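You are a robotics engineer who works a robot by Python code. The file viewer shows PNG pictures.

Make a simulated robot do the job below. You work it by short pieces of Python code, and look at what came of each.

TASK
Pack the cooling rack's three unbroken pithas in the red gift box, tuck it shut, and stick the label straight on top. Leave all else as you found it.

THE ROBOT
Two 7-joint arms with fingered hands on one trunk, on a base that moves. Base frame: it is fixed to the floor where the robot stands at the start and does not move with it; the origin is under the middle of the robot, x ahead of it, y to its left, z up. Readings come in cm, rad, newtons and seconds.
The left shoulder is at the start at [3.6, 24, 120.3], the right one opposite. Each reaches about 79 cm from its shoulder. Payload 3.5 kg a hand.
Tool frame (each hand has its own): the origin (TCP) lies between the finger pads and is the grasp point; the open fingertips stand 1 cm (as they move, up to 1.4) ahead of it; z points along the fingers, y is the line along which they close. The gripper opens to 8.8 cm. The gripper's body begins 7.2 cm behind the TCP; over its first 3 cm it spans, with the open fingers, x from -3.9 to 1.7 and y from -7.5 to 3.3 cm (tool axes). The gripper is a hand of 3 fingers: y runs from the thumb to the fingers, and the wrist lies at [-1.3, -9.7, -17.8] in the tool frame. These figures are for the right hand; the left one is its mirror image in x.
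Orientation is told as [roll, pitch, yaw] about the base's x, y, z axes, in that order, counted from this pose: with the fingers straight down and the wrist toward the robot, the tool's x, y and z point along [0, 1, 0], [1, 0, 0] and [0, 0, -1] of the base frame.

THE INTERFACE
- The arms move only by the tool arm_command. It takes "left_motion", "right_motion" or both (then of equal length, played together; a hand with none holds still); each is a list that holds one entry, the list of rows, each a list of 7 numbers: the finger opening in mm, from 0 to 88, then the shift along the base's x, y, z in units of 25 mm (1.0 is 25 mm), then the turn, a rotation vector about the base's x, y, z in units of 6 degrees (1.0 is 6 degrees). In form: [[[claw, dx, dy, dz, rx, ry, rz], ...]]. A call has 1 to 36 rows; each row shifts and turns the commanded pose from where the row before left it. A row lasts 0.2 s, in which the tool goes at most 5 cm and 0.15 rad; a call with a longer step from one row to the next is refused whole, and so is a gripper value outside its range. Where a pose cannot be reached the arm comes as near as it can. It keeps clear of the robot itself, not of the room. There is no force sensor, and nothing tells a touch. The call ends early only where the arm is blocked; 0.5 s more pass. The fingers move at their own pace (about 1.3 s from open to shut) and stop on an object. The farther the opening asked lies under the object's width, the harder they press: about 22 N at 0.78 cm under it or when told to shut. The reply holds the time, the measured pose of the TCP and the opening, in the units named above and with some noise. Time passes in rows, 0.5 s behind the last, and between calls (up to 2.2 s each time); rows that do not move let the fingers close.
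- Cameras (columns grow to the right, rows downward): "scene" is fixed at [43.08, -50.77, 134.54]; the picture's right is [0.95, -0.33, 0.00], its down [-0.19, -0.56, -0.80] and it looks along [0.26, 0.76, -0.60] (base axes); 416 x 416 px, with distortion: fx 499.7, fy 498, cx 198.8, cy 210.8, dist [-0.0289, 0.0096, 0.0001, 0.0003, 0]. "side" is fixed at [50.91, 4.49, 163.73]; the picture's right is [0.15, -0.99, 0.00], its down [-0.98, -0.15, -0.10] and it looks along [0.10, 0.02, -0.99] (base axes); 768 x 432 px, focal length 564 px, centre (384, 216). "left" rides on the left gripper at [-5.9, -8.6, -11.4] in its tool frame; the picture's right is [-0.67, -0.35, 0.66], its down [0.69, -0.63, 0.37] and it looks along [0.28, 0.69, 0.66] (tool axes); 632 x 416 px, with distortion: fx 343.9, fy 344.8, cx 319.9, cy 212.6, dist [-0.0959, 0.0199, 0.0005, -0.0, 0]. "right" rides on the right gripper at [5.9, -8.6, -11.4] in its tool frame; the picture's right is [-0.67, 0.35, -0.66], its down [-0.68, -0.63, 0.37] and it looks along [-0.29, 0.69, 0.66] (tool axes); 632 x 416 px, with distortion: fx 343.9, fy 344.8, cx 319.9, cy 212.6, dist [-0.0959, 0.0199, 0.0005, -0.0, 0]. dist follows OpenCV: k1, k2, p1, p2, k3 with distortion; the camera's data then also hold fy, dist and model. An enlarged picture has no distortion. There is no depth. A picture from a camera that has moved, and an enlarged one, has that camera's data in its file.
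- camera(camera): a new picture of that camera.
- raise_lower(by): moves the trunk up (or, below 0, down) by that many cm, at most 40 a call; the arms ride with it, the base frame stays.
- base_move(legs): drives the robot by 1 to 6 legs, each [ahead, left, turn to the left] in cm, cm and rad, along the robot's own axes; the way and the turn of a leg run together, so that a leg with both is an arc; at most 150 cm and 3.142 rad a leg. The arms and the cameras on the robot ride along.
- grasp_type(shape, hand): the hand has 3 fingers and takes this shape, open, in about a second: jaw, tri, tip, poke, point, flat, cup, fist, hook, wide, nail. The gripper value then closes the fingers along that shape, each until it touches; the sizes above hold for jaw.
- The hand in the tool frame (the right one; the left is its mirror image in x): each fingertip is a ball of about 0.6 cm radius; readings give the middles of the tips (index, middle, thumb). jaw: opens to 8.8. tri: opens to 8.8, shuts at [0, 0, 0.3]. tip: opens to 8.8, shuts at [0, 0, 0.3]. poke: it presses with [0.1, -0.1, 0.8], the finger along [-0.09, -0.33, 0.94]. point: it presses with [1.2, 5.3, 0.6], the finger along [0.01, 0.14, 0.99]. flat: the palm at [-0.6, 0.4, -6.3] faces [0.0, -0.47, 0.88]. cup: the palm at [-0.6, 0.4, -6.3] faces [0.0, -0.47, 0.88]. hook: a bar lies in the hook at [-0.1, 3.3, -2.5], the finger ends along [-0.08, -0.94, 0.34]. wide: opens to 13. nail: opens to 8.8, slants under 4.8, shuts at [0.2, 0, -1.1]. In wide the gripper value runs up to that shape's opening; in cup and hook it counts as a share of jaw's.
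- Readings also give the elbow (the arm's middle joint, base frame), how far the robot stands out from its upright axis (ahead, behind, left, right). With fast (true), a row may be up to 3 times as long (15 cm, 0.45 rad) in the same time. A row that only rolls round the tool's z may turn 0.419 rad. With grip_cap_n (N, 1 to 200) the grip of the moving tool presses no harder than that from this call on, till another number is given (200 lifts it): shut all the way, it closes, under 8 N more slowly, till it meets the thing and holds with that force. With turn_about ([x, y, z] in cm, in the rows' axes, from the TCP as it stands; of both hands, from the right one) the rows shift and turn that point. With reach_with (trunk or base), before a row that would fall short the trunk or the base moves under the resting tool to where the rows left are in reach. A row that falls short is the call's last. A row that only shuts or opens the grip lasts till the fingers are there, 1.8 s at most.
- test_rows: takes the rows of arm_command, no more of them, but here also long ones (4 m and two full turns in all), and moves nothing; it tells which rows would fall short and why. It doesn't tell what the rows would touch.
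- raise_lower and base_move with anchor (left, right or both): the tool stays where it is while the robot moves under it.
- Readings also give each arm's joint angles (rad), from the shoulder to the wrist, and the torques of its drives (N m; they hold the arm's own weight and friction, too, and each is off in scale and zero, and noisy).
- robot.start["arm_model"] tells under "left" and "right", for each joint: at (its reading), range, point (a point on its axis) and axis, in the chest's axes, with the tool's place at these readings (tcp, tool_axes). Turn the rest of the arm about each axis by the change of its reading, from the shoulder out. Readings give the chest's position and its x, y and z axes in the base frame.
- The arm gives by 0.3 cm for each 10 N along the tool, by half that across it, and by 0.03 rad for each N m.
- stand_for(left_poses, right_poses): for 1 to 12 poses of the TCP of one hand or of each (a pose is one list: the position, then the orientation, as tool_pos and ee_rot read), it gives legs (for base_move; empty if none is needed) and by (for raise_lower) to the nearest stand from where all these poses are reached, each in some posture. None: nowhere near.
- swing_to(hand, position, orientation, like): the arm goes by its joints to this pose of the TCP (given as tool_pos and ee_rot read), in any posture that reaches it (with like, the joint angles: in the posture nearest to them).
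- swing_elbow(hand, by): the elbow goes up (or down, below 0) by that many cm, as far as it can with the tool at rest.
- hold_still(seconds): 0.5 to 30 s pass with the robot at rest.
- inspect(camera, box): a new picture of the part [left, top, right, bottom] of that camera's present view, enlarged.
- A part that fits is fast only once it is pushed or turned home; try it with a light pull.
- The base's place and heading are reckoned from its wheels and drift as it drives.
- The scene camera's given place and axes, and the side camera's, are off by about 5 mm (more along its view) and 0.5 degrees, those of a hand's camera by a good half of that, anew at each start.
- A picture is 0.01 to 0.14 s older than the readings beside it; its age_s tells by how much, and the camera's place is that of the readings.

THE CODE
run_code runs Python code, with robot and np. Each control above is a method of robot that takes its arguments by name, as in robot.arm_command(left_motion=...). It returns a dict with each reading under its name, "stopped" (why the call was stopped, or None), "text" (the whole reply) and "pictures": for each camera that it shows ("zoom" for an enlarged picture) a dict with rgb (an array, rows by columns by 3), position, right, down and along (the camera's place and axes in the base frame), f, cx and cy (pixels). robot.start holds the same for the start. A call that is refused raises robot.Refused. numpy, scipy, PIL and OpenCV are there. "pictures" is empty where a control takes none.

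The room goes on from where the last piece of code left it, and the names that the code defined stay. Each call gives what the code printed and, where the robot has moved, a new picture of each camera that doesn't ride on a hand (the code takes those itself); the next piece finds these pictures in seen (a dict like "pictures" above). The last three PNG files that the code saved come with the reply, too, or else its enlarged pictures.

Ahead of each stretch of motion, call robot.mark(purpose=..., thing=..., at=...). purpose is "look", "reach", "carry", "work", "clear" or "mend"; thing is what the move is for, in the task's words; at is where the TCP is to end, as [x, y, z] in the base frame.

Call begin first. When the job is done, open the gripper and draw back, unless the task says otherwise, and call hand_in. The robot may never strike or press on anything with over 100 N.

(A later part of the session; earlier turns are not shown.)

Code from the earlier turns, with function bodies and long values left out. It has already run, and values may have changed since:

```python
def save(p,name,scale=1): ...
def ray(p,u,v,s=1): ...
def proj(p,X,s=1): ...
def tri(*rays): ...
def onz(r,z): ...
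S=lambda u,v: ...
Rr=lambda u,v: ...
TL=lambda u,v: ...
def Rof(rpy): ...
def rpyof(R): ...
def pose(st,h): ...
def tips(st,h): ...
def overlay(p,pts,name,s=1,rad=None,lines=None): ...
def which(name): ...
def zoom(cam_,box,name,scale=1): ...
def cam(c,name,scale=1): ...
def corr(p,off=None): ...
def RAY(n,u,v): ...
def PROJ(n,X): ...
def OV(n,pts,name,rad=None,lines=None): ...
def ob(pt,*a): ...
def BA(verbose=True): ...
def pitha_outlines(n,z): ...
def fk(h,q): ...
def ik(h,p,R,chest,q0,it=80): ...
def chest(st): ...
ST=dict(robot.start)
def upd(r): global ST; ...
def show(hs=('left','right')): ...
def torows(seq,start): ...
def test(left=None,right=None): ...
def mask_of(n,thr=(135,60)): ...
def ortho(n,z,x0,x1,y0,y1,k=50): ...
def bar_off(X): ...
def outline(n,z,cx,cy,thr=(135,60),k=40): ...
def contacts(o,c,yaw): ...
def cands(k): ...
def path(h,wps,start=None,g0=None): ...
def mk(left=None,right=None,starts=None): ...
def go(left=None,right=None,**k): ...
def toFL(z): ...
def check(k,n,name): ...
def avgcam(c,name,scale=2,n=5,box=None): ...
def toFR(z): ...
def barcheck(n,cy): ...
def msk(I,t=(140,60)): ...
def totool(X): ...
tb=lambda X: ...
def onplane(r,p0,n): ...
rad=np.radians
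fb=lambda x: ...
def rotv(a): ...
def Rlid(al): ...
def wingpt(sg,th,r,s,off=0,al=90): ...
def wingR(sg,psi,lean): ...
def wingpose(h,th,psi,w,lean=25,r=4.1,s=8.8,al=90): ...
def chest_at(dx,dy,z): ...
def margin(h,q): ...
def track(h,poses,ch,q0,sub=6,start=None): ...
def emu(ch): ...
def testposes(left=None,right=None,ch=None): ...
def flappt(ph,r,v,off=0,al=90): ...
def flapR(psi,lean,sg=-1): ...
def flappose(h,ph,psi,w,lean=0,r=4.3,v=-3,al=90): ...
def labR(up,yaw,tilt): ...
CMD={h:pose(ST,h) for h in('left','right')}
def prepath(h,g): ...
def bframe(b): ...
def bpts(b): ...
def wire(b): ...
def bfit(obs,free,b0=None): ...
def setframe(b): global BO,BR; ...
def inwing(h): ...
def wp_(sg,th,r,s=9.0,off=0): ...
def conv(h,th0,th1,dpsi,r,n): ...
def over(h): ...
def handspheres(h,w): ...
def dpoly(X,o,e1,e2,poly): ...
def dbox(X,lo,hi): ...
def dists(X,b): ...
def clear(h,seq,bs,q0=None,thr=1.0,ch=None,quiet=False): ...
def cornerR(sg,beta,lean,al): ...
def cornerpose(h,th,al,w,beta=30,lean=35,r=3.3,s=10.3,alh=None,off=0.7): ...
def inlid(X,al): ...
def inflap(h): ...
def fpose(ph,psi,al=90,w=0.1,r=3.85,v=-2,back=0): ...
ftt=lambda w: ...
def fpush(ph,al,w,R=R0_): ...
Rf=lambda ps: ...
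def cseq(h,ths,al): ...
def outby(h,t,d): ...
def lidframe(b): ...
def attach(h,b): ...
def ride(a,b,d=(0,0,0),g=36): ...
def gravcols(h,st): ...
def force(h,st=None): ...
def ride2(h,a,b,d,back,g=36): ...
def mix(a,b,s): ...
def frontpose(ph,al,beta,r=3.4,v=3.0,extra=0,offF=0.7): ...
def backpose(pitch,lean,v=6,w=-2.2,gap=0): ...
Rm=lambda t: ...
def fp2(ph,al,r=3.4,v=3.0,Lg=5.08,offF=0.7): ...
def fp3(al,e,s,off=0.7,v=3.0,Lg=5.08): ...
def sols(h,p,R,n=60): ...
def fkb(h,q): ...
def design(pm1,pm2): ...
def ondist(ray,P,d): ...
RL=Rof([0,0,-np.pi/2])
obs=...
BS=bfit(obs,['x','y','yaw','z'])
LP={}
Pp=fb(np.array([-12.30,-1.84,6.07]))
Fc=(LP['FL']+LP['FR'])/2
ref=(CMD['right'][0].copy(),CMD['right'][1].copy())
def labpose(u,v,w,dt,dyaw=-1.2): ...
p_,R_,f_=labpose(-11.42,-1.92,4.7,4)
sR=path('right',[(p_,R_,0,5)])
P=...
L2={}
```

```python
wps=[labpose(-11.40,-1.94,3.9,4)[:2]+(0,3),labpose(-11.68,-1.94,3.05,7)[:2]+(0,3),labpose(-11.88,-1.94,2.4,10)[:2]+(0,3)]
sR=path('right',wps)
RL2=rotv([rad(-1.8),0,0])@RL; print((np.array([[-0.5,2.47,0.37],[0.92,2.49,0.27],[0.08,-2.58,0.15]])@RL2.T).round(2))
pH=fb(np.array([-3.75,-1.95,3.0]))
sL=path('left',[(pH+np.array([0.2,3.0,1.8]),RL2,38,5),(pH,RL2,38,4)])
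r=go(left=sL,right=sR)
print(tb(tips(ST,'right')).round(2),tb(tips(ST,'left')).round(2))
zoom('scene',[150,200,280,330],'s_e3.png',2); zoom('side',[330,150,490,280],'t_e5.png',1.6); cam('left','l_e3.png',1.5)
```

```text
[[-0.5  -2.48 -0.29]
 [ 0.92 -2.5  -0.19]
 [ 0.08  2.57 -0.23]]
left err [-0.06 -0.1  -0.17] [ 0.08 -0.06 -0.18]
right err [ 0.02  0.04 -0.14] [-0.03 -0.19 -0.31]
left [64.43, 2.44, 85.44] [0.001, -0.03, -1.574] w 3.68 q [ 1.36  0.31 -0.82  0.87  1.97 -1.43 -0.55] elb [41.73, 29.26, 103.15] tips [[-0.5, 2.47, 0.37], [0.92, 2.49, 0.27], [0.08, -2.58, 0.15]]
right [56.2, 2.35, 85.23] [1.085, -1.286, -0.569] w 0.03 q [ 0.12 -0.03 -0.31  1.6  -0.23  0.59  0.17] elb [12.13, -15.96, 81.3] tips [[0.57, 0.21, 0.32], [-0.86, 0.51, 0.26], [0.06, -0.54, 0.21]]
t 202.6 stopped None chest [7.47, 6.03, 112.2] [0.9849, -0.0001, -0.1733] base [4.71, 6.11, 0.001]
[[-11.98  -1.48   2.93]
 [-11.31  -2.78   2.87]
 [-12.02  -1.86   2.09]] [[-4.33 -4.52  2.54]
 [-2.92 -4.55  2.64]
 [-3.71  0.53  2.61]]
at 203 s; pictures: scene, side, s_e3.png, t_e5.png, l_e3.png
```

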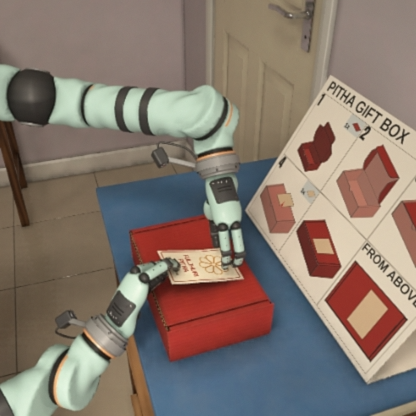

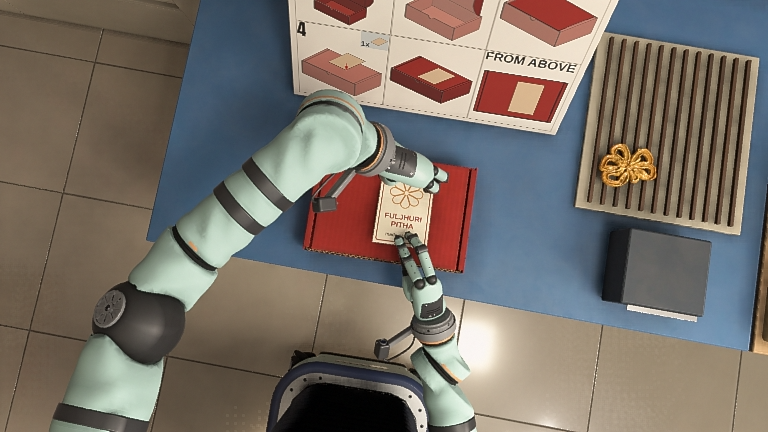

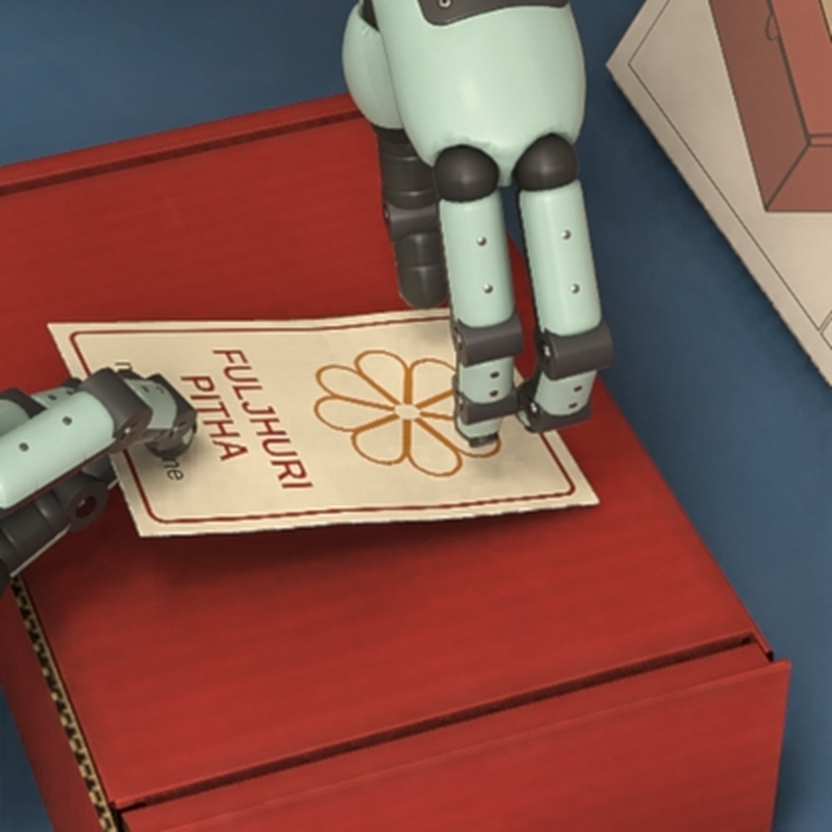

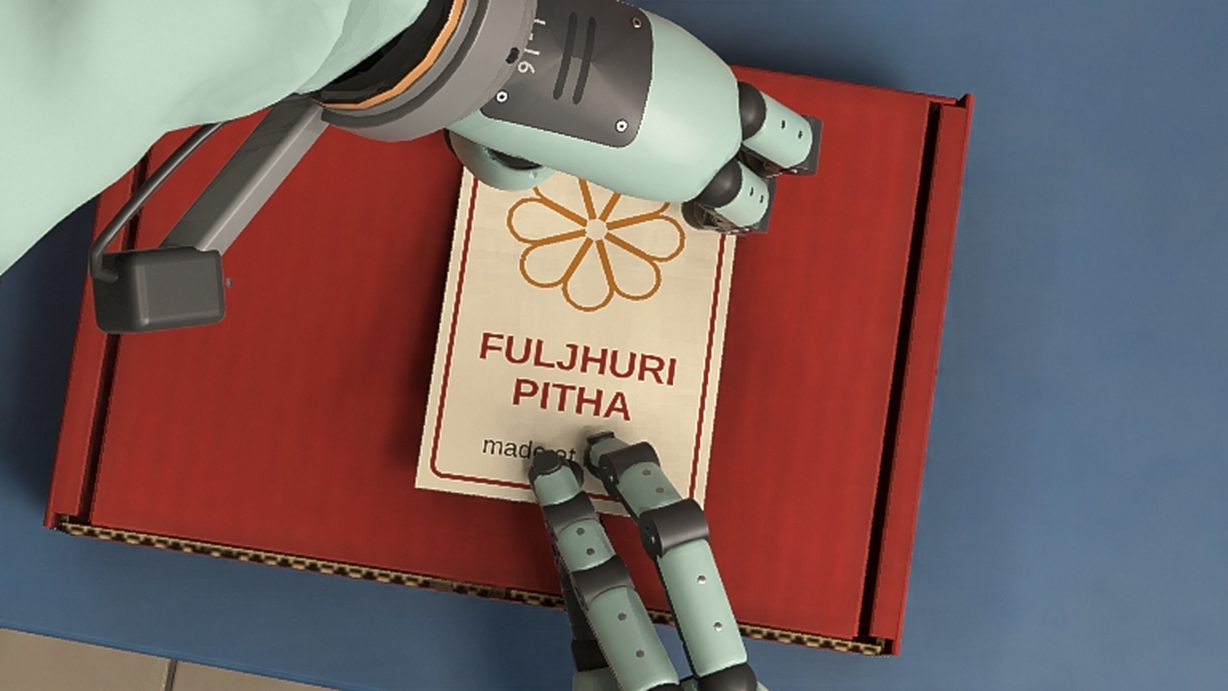

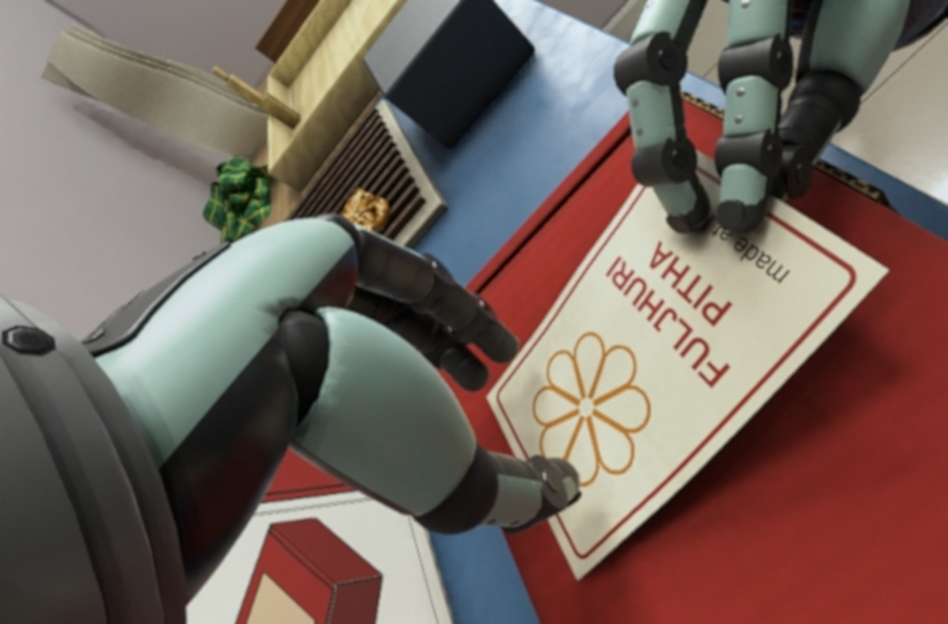

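```python
P={'FR':[('s_e3.png',599,503),('l_e3.png',486,399)],'NL':[('t_e5.png',415,487),('s_e3.png',47,322)],'NR':[('t_e5.png',704,524),('s_e3.png',140,538)]}
for k,v in P.items():
    X,e=tri(*[RAY(*o) for o in v]); print(k,tb(X).round(2),e)
for k,o in {'FR':('s_e3.png',599,503),'FRl':('l_e3.png',486,399),'FLl':('l_e3.png',578,580)}.items(): print(k,tb(onz(RAY(*o),82.72)).round(2))
for k,o,z in (('L1',('t_e5.png',464,170),83.1),('R1',('t_e5.png',737,240),83.3)): print(k,tb(onz(RAY(*o),z)).round(2))
```

```text
FR [-1.77 -5.61  0.01] [0.08, 0.08]
NL [-13.03   1.87   2.74] [0.01, 0.01]
NR [-12.94  -5.78   2.62] [0.08, 0.08]
FR [-1.9  -5.74  0.11]
FRl [-1.74 -5.54  0.11]
FLl [-1.93  2.05  0.11]
L1 [-4.12  1.88  0.49]
R1 [-4.96 -5.76  0.69]
at 203 s; pictures: none, as the robot has not moved
```

```python
F0=force('left')[0]
pD=fb(np.array([-3.75,-1.9,0.65]))
robot.mark(purpose='work',thing='label (press its far end onto the lid)',at=[round(float(x),1) for x in pD])
sL=path('left',[(pD+np.array([0,0,0.6]),RL2,38,3),(pD,RL2,38,3)])
r=go(left=sL)
print(tb(tips(ST,'left')).round(2),F0,force('left')[0])
zoom('scene',[150,200,280,330],'s_e4.png',2); cam('left','l_e4.png',1.5)
```

```text
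left err [0.05 0.05 0.28] [ 0.14 -0.17 -0.18]
left [64.54, 2.64, 83.54] [0.003, -0.029, -1.574] w 3.69 q [ 1.34  0.28 -0.82  0.82  1.95 -1.41 -0.61] elb [41.35, 28.71, 102.2] tips [[-0.5, 2.47, 0.37], [0.92, 2.49, 0.27], [0.02, -2.41, 0.21]]
t 203.9 stopped None chest [7.34, 5.98, 112.12] [0.9851, -0.0001, -0.1721] base [4.71, 6.11, 0.001]
[[-4.22 -4.32  0.63]
 [-2.8  -4.35  0.74]
 [-3.66  0.56  0.65]] [ 0.76 -0.46  0.85] [  1.24  -1.81 -11.88]
at 204 s; pictures: scene, side, s_e4.png, l_e4.png
```

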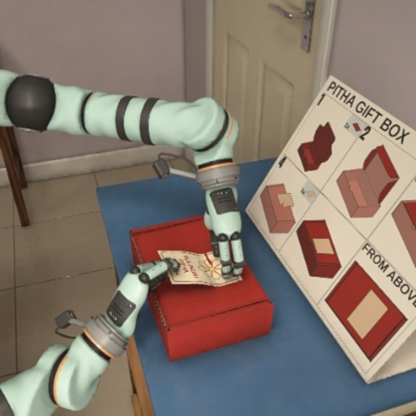

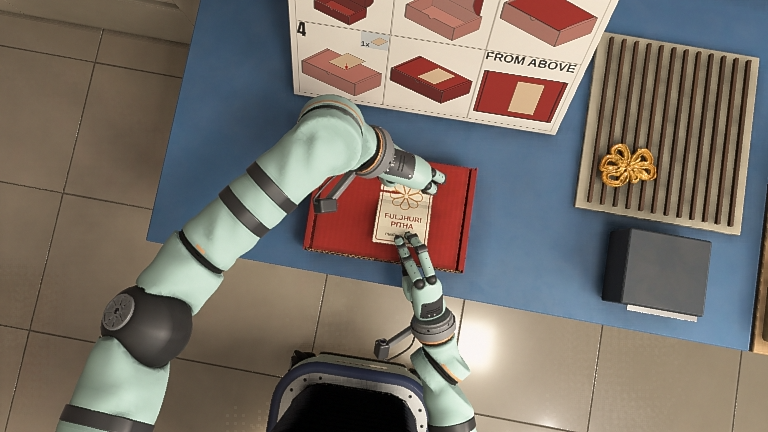

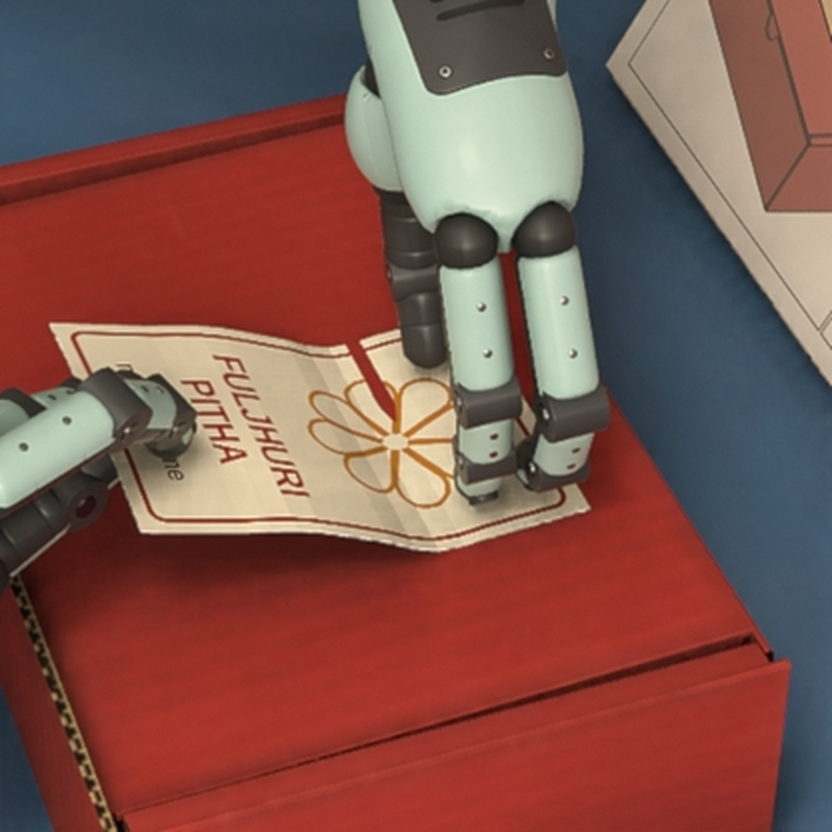

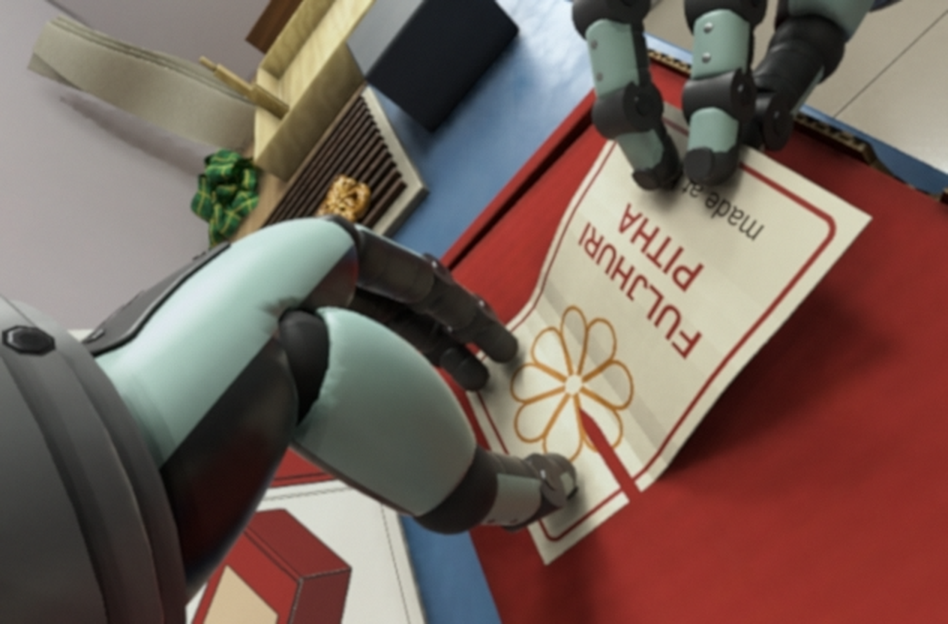

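```python
pc,Rc=CMD['right']
sR=path('right',[(pc+np.array([0,0,0.5]),Rc,13,3),(pc+np.array([-3.2,-0.6,1.2]),Rc,16,5),(pc+np.array([-6.5,-7,2.8]),Rc,30,5),(np.array([47,-18,89.]),Rc,45,6)])
print(clear('right',sR,dict(BS,nolabel=1),thr=0.8))
t_=robot.test_rows(**mk(None,sR))['text']; print(t_)
if 'every row is in reach' in t_:
    robot.mark(purpose='clear',thing='label (let go of its near end)',at=[47,-18,89])
    r=go(right=sR)
    print(tb(tips(ST,'left')).round(2),force('left')[0])
    zoom('scene',[125,200,280,355],'s_e5.png',2); zoom('side',[330,150,490,280],'t_e6.png',1.6); cam('left','l_e5.png',1.5)
```

```text
right ikerr 0.02 margin 0.37 elbow [  1.98 -30.9   85.67] {'th/front': (0.46, 0), 'th/lid': (0.5, 0), 'th/flap': (0.5, 0)}
[-0.23  0.45 -0.09  2.   -0.07  0.65  0.46]
every row is in reach
right fingertips at the last pose, as now bent (base frame): [[47.0, -17.3, 89.3], [47.8, -18.6, 89.2], [47.0, -17.8, 88.5]]
right err [0.15 0.09 0.08] [-0.08 -0.3  -0.42]
right [47.15, -17.91, 89.08] [1.086, -1.288, -0.572] w 4.45 q [-0.23  0.45 -0.09  2.   -0.06  0.65  0.44] elb [1.74, -30.71, 85.78] tips [[0.51, 2.79, 0.26], [-1.08, 2.89, 0.44], [-0.01, -2.91, 0.25]]
t 208.9 stopped None chest [7.1, 5.94, 112.24] [0.9853, 0.0, -0.1708] base [4.71, 6.11, 0.001]
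[[-4.32 -4.16  0.71]
 [-2.9  -4.19  0.81]
 [-3.66  0.82  0.78]] [  3.25  -3.46 -10.07]
at 209 s; pictures: scene, side, s_e5.png, t_e6.png, l_e5.png
```

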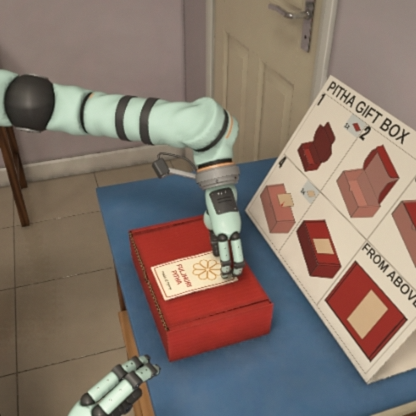

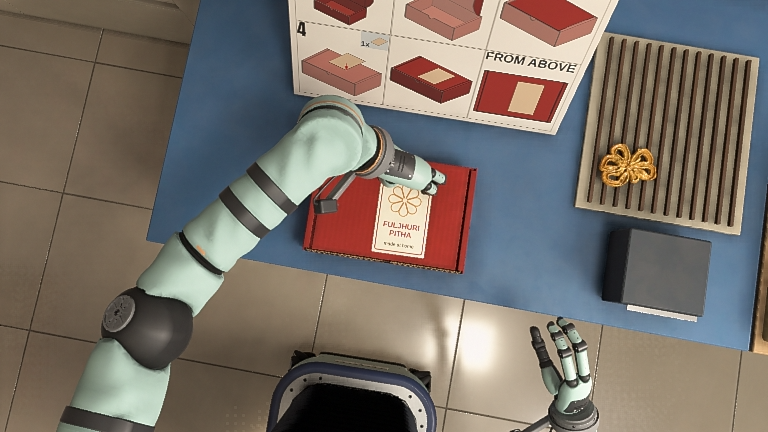

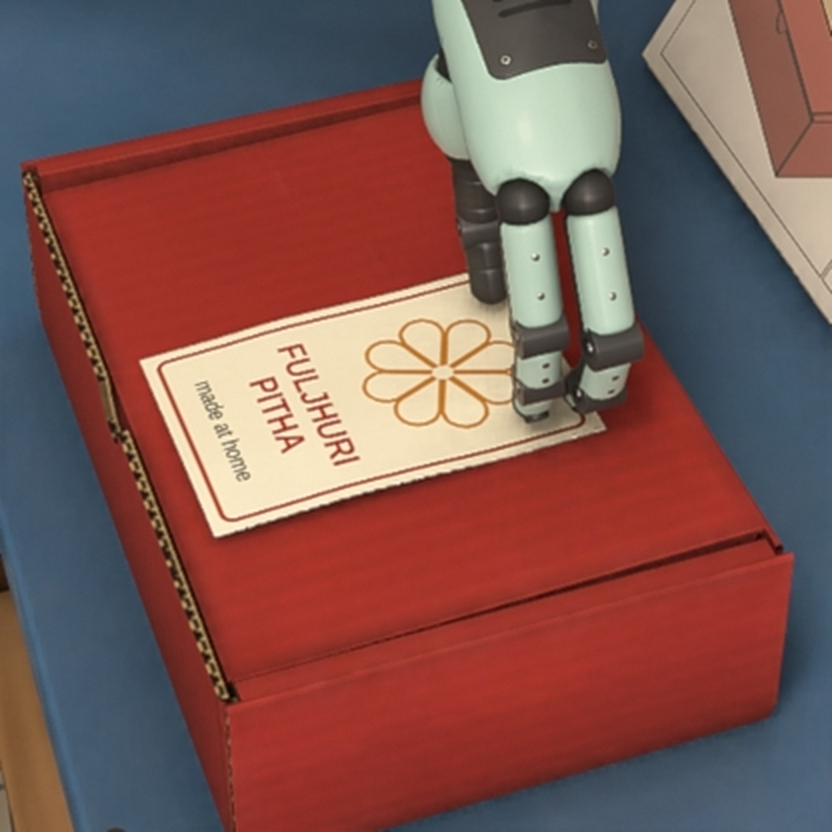

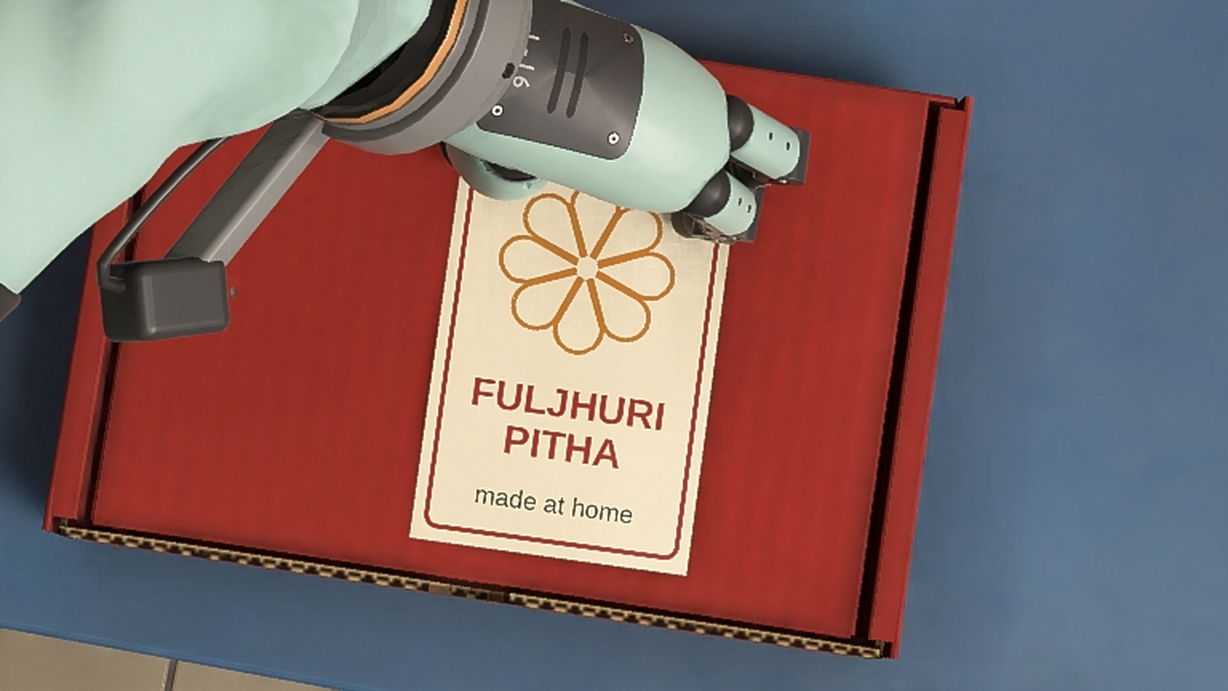

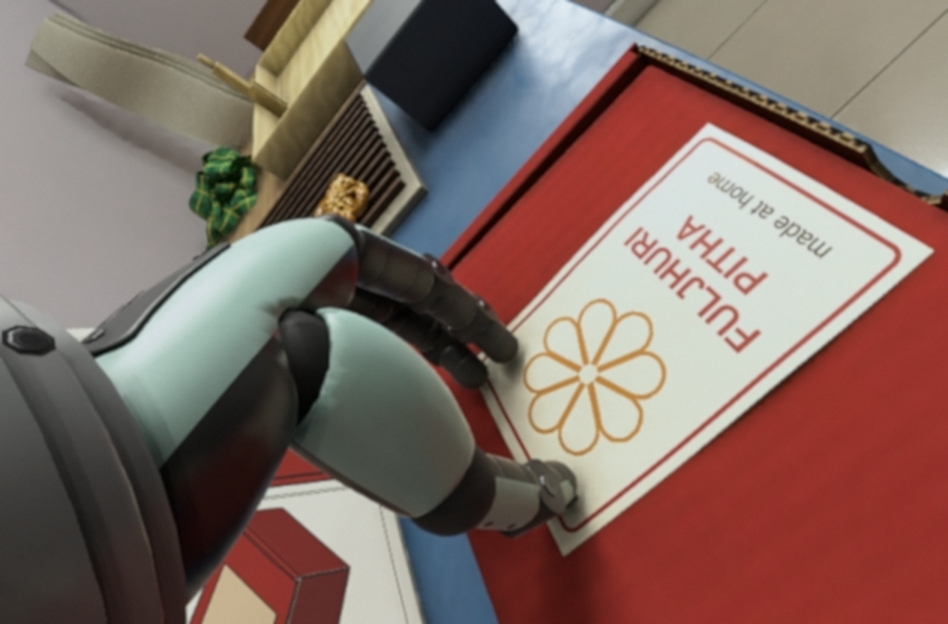

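```python
P={'FR':[('s_e5.png',607,428),('l_e5.png',481,391)],'NL':[('t_e6.png',409,538),('s_e5.png',139,360)],'NR':[('t_e6.png',687,577),('s_e5.png',218,538)],'FLT':[('t_e6.png',42,529),('s_e5.png',21,164)],'FRT':[('t_e6.png',898,659),('s_e5.png',229,707)],'BRT':[('t_e6.png',973,97),('s_e5.png',795,553)],'lidFL':[('t_e6.png',95,519),('s_e5.png',45,193)]}
for k,v in P.items():
    X,e=tri(*[RAY(*o) for o in v]); print(k,tb(X).round(2),e)
for k,o in {'FR':('s_e5.png',607,428),'FLl':('l_e5.png',564,556)}.items(): print(k,tb(onz(RAY(*o),82.68)).round(2))
zoom('scene',[160,255,255,315],'s_e6.png',2.5); zoom('left',[320,60,632,390],'l_e6.png',2)
```

```text
FR [-2.35 -4.8  -0.83] [0.01, 0.01]
NL [-14.25   1.89  -0.35] [0.0, 0.0]
NR [-14.13  -5.76  -0.25] [0.05, 0.05]
FLT [-15.48  11.78  -0.1 ] [0.01, 0.01]
FRT [-15.52 -11.7    0.06] [0.03, 0.03]
BRT [  0.05 -11.7    0.08] [0.01, 0.01]
lidFL [-15.02  10.44  -0.39] [0.03, 0.03]
FR [-2.76 -5.67  0.07]
FLl [-2.97  2.29  0.07]
at 209 s; pictures: s_e6.png, l_e6.png
```

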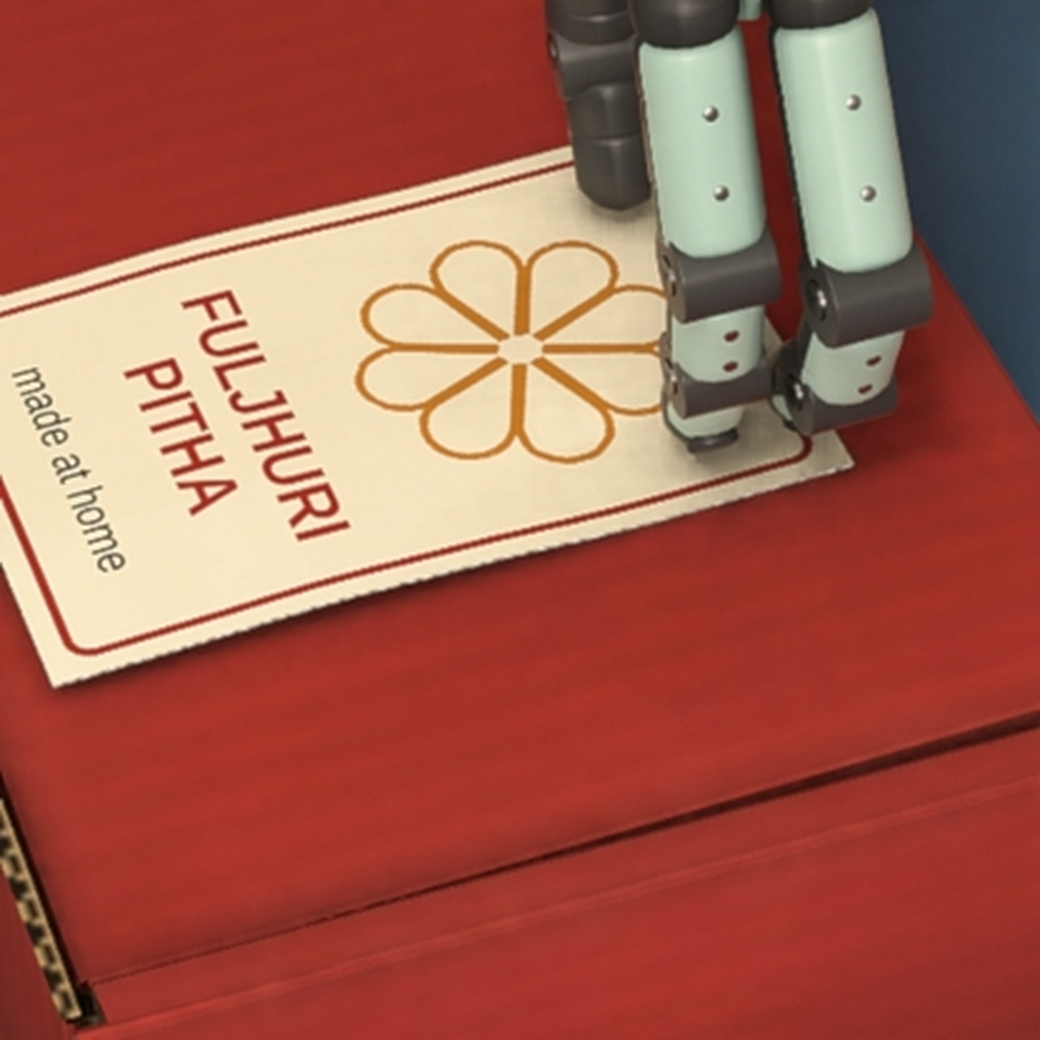

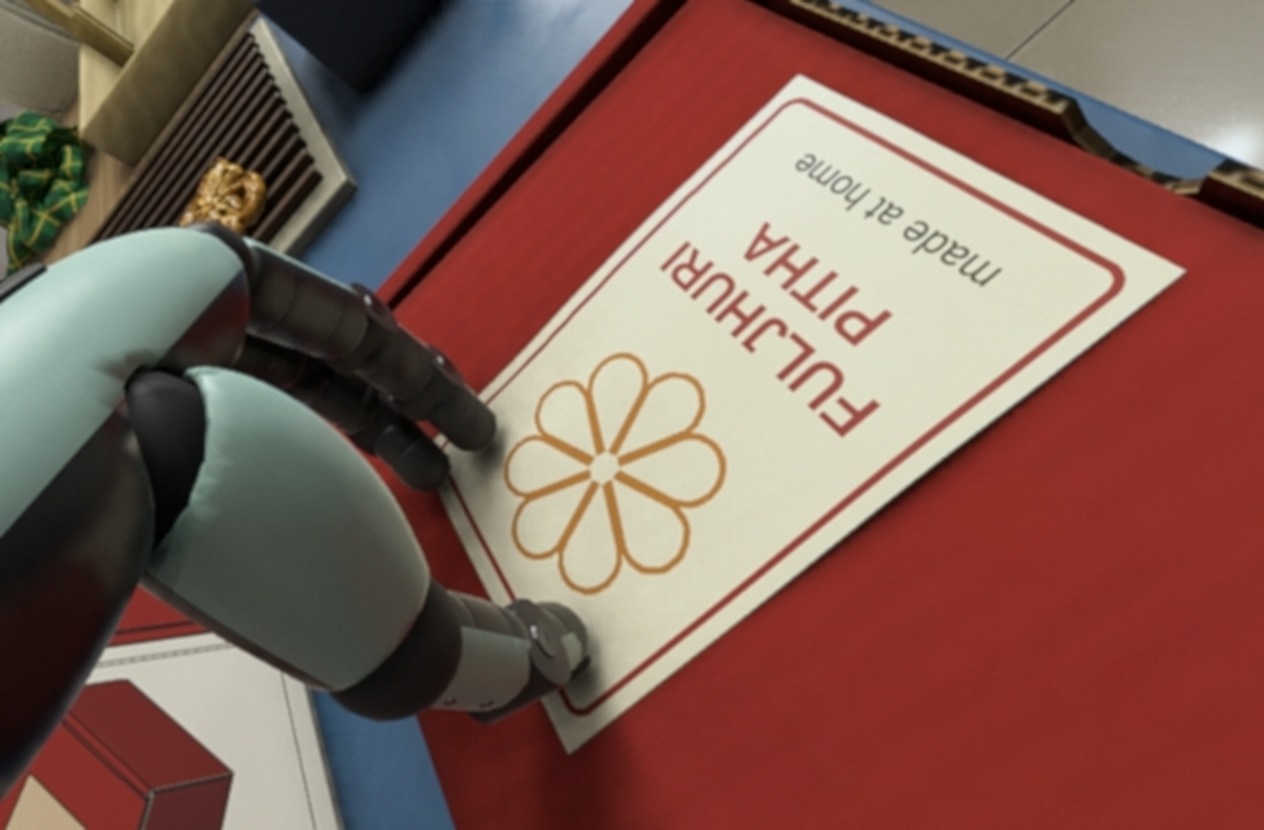

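```python
def dab(u0,w0,u1,w1):
    a=lambda u,w:(fb(np.array([u,-1.95,w])),RL2,38)
    return [a(u0,w0+0.7),a(u0-0.25*(u0-u1),w0+1.5),a(u0-0.75*(u0-u1),w1+1.6),a(u1,w1+1.0),a(u1,w1+0.4),a(u1,w1),a(u1,w1),a(u1,w1),a(u1,w1)]
robot.mark(purpose='work',thing='label (press it down along its length)',at=[round(float(x),1) for x in fb(np.array([-12.6,-1.95,0.42]))])
r=go(left=dab(-3.75,0.65,-7.1,0.58))
print(tb(tips(ST,'left')).round(2),force('left')[0])
zoom('scene',[125,200,280,355],'s_e7.png',2); cam('left','l_e7.png',1.5)
```

```text
left err [ 0.12 -0.05  0.25] [ 0.31 -0.06 -0.07]
left [61.26, 2.47, 83.44] [0.001, -0.026, -1.572] w 3.79 q [ 1.26  0.37 -0.85  1.09  1.89 -1.38 -0.45] elb [40.69, 31.73, 100.67] tips [[-0.5, 2.47, 0.37], [0.92, 2.49, 0.27], [-0.03, -2.48, 0.28]]
t 211.1 stopped None chest [7.28, 5.86, 112.34] [0.9852, 0.0, -0.1713] base [4.7, 6.11, 0.001]
[[-7.5  -4.48  0.53]
 [-6.08 -4.5   0.63]
 [-7.    0.47  0.49]] [ 0.71 -1.61 -8.65]
at 211 s; pictures: scene, side, s_e7.png, l_e7.png
```

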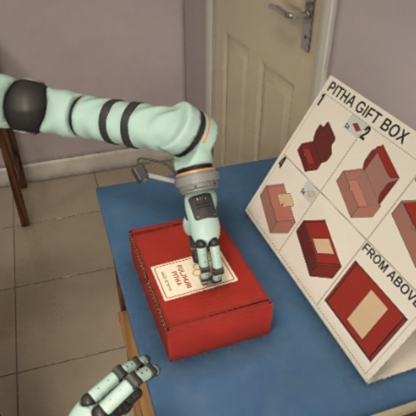

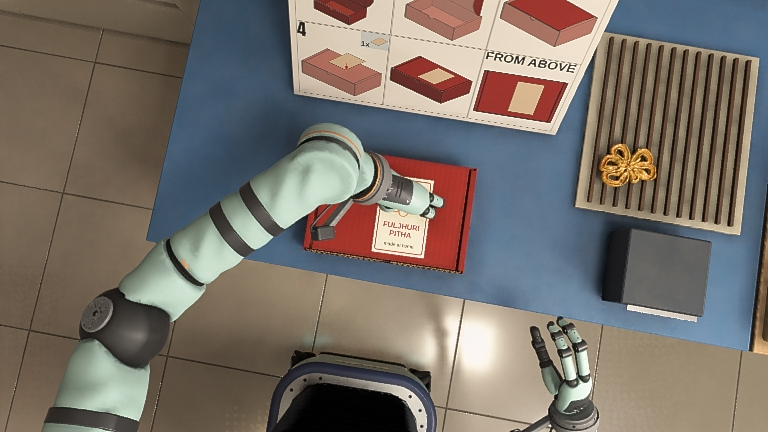

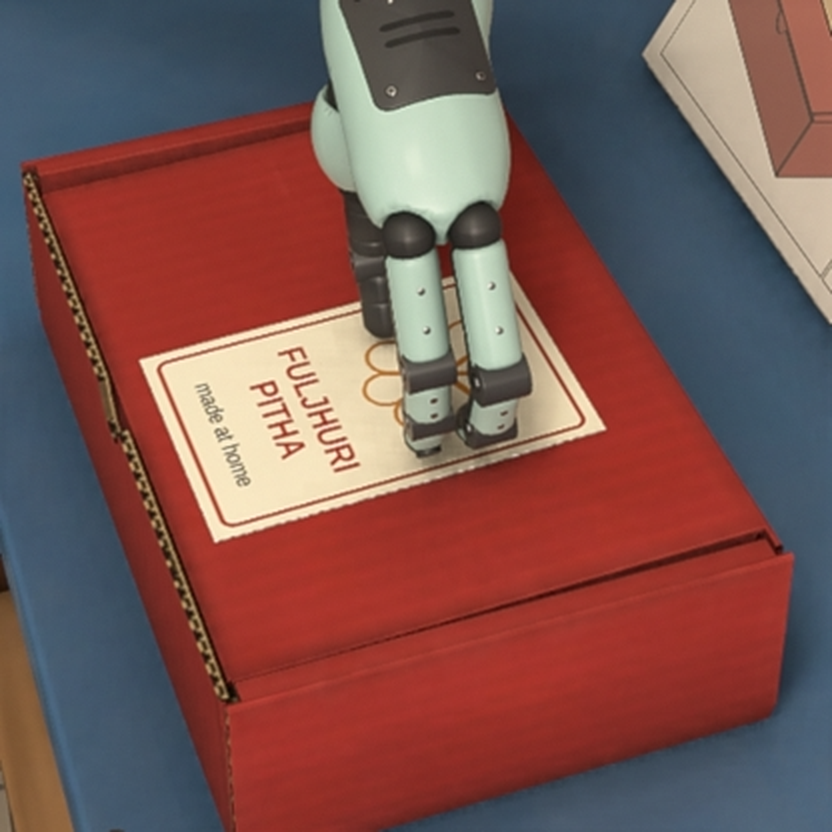

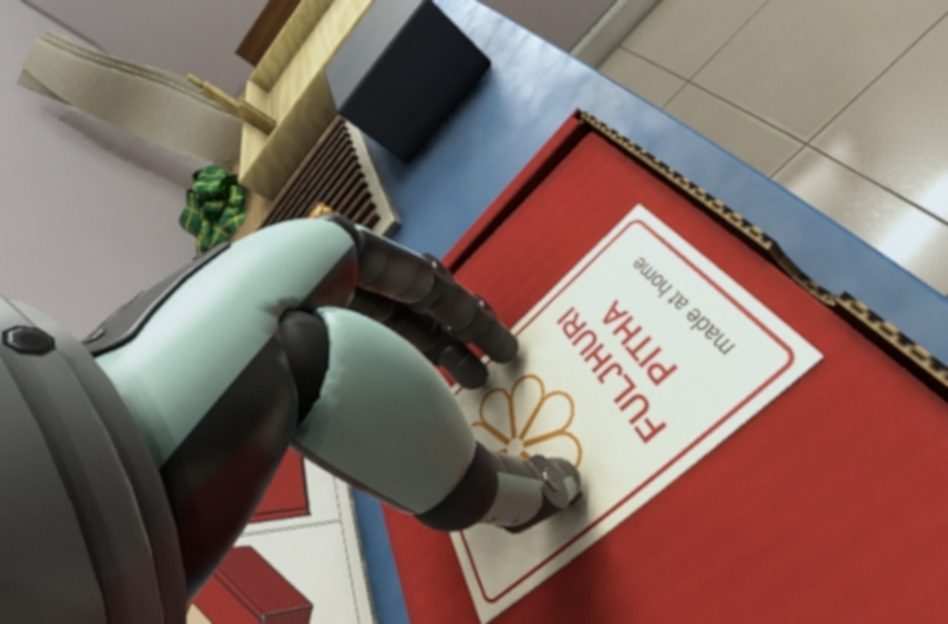

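```python
r=go(left=dab(-7.1,0.58,-9.8,0.48))
print(tb(tips(ST,'left')).round(2),force('left')[0])
r=go(left=dab(-9.8,0.48,-12.6,0.38))
print(tb(tips(ST,'left')).round(2),force('left')[0])
zoom('scene',[125,200,280,355],'s_e8.png',2); cam('left','l_e8.png',1.5)
```

```text
left err [-0.23 -0.17  0.22] [ 0.31 -0.06 -0.07]
left [58.21, 2.34, 83.31] [0.001, -0.026, -1.572] w 3.83 q [ 1.2   0.42 -0.88  1.27  1.84 -1.36 -0.35] elb [40.06, 33.67, 99.37] tips [[-0.5, 2.47, 0.37], [0.92, 2.49, 0.27], [0.03, -2.63, 0.16]]
t 213.0 stopped None chest [7.28, 5.88, 112.34] [0.9852, 0.0, -0.1712] base [4.71, 6.11, 0.001]
[[-10.55  -4.59   0.4 ]
 [ -9.13  -4.62   0.5 ]
 [ -9.99   0.51   0.48]] [ 0.64 -1.9  -9.14]
left err [-0.27  0.02  0.28] [ 0.31 -0.06  0.05]
left [55.37, 2.51, 83.27] [0.001, -0.026, -1.57] w 3.83 q [ 1.16  0.47 -0.9   1.43  1.79 -1.33 -0.24] elb [39.39, 35.52, 98.79] tips [[-0.5, 2.47, 0.37], [0.92, 2.49, 0.27], [0.03, -2.63, 0.16]]
t 214.9 stopped None chest [7.3, 5.88, 112.34] [0.9852, 0.0, -0.1715] base [4.71, 6.11, 0.001]
[[-13.38  -4.41   0.36]
 [-11.96  -4.43   0.46]
 [-12.83   0.69   0.44]] [ 0.81 -2.09 -7.75]
at 215 s; pictures: scene, side, s_e8.png, l_e8.png
```

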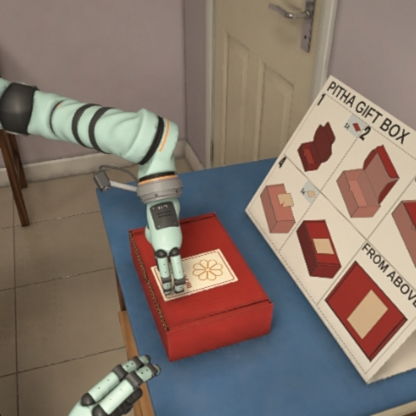

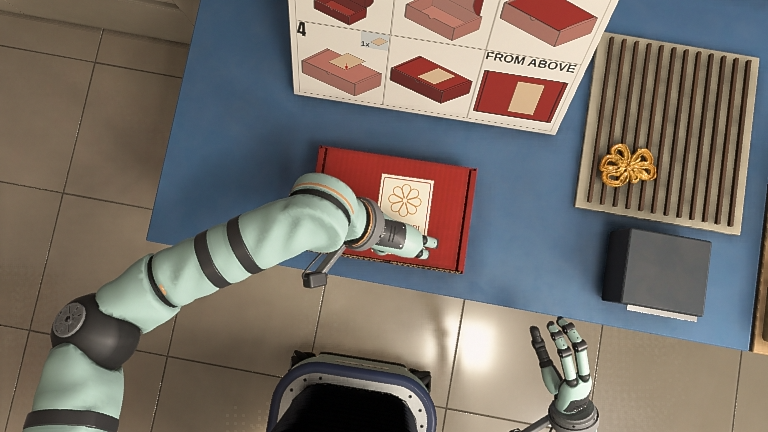

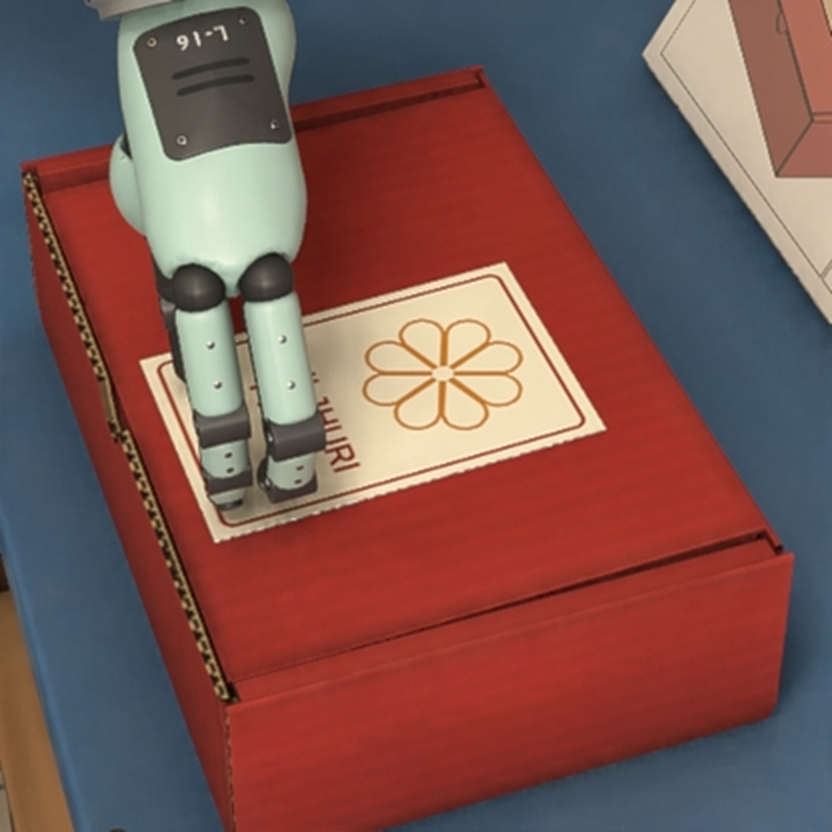

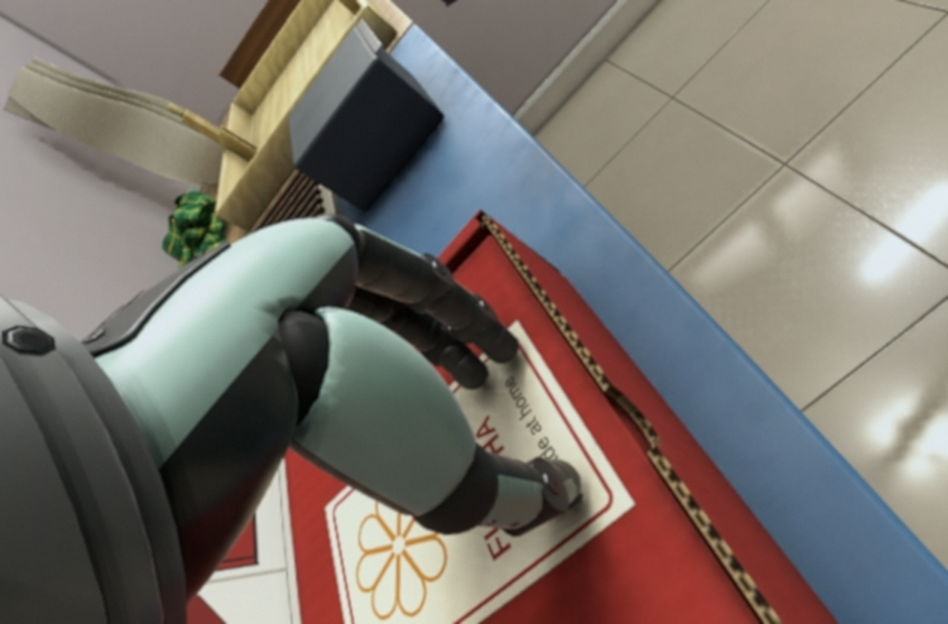

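```python
pl,Rl=CMD['left']
pE=np.array([48,24,94.])
sL=path('left',[(pl+np.array([0,0.2,3.0]),Rl,38,4),(np.array([52,12,91.]),Rl,50,5),(pE,Rl,60,6)])
print(clear('left',sL[2:],dict(BS,nolabel=1),thr=1.0))
t_=robot.test_rows(**mk(sL,None))['text']; print(t_)
if 'every row is in reach' in t_:
    robot.mark(purpose='clear',thing='red gift box and label',at=[48,24,94])
    r=go(left=sL)
    zoom('scene',[120,200,285,365],'s_f9.png',2.2); zoom('side',[290,130,490,290],'t_f9.png',1.6); zoom('scene',[160,240,245,310],'s_f10.png',2.5)
```

```text
left ikerr 0.01 margin 0.52 elbow [ 29.28  54.21 106.28] {}
[ 0.92  1.2  -0.59  1.99  2.28 -1.47 -0.29]
every row is in reach
left fingertips at the last pose, as now bent (base frame): [[47.4, 21.5, 93.7], [48.8, 21.5, 93.7], [47.9, 26.6, 93.6]]
left err [-0.16  0.19 -0.08] [-0.21  0.06 -0.19]
left [47.84, 24.19, 93.92] [-0.001, -0.035, -1.574] w 5.97 q [ 0.93  1.22 -0.61  2.    2.29 -1.46 -0.29] elb [29.04, 54.47, 106.4] tips [[-0.55, 3.6, 0.42], [0.82, 3.62, 0.31], [-0.05, -3.63, 0.21]]
t 218.4 stopped None chest [7.3, 5.98, 112.31] [0.9851, -0.0002, -0.1721] base [4.71, 6.11, 0.001]
at 218 s; pictures: scene, side, s_f9.png, t_f9.png, s_f10.png
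```

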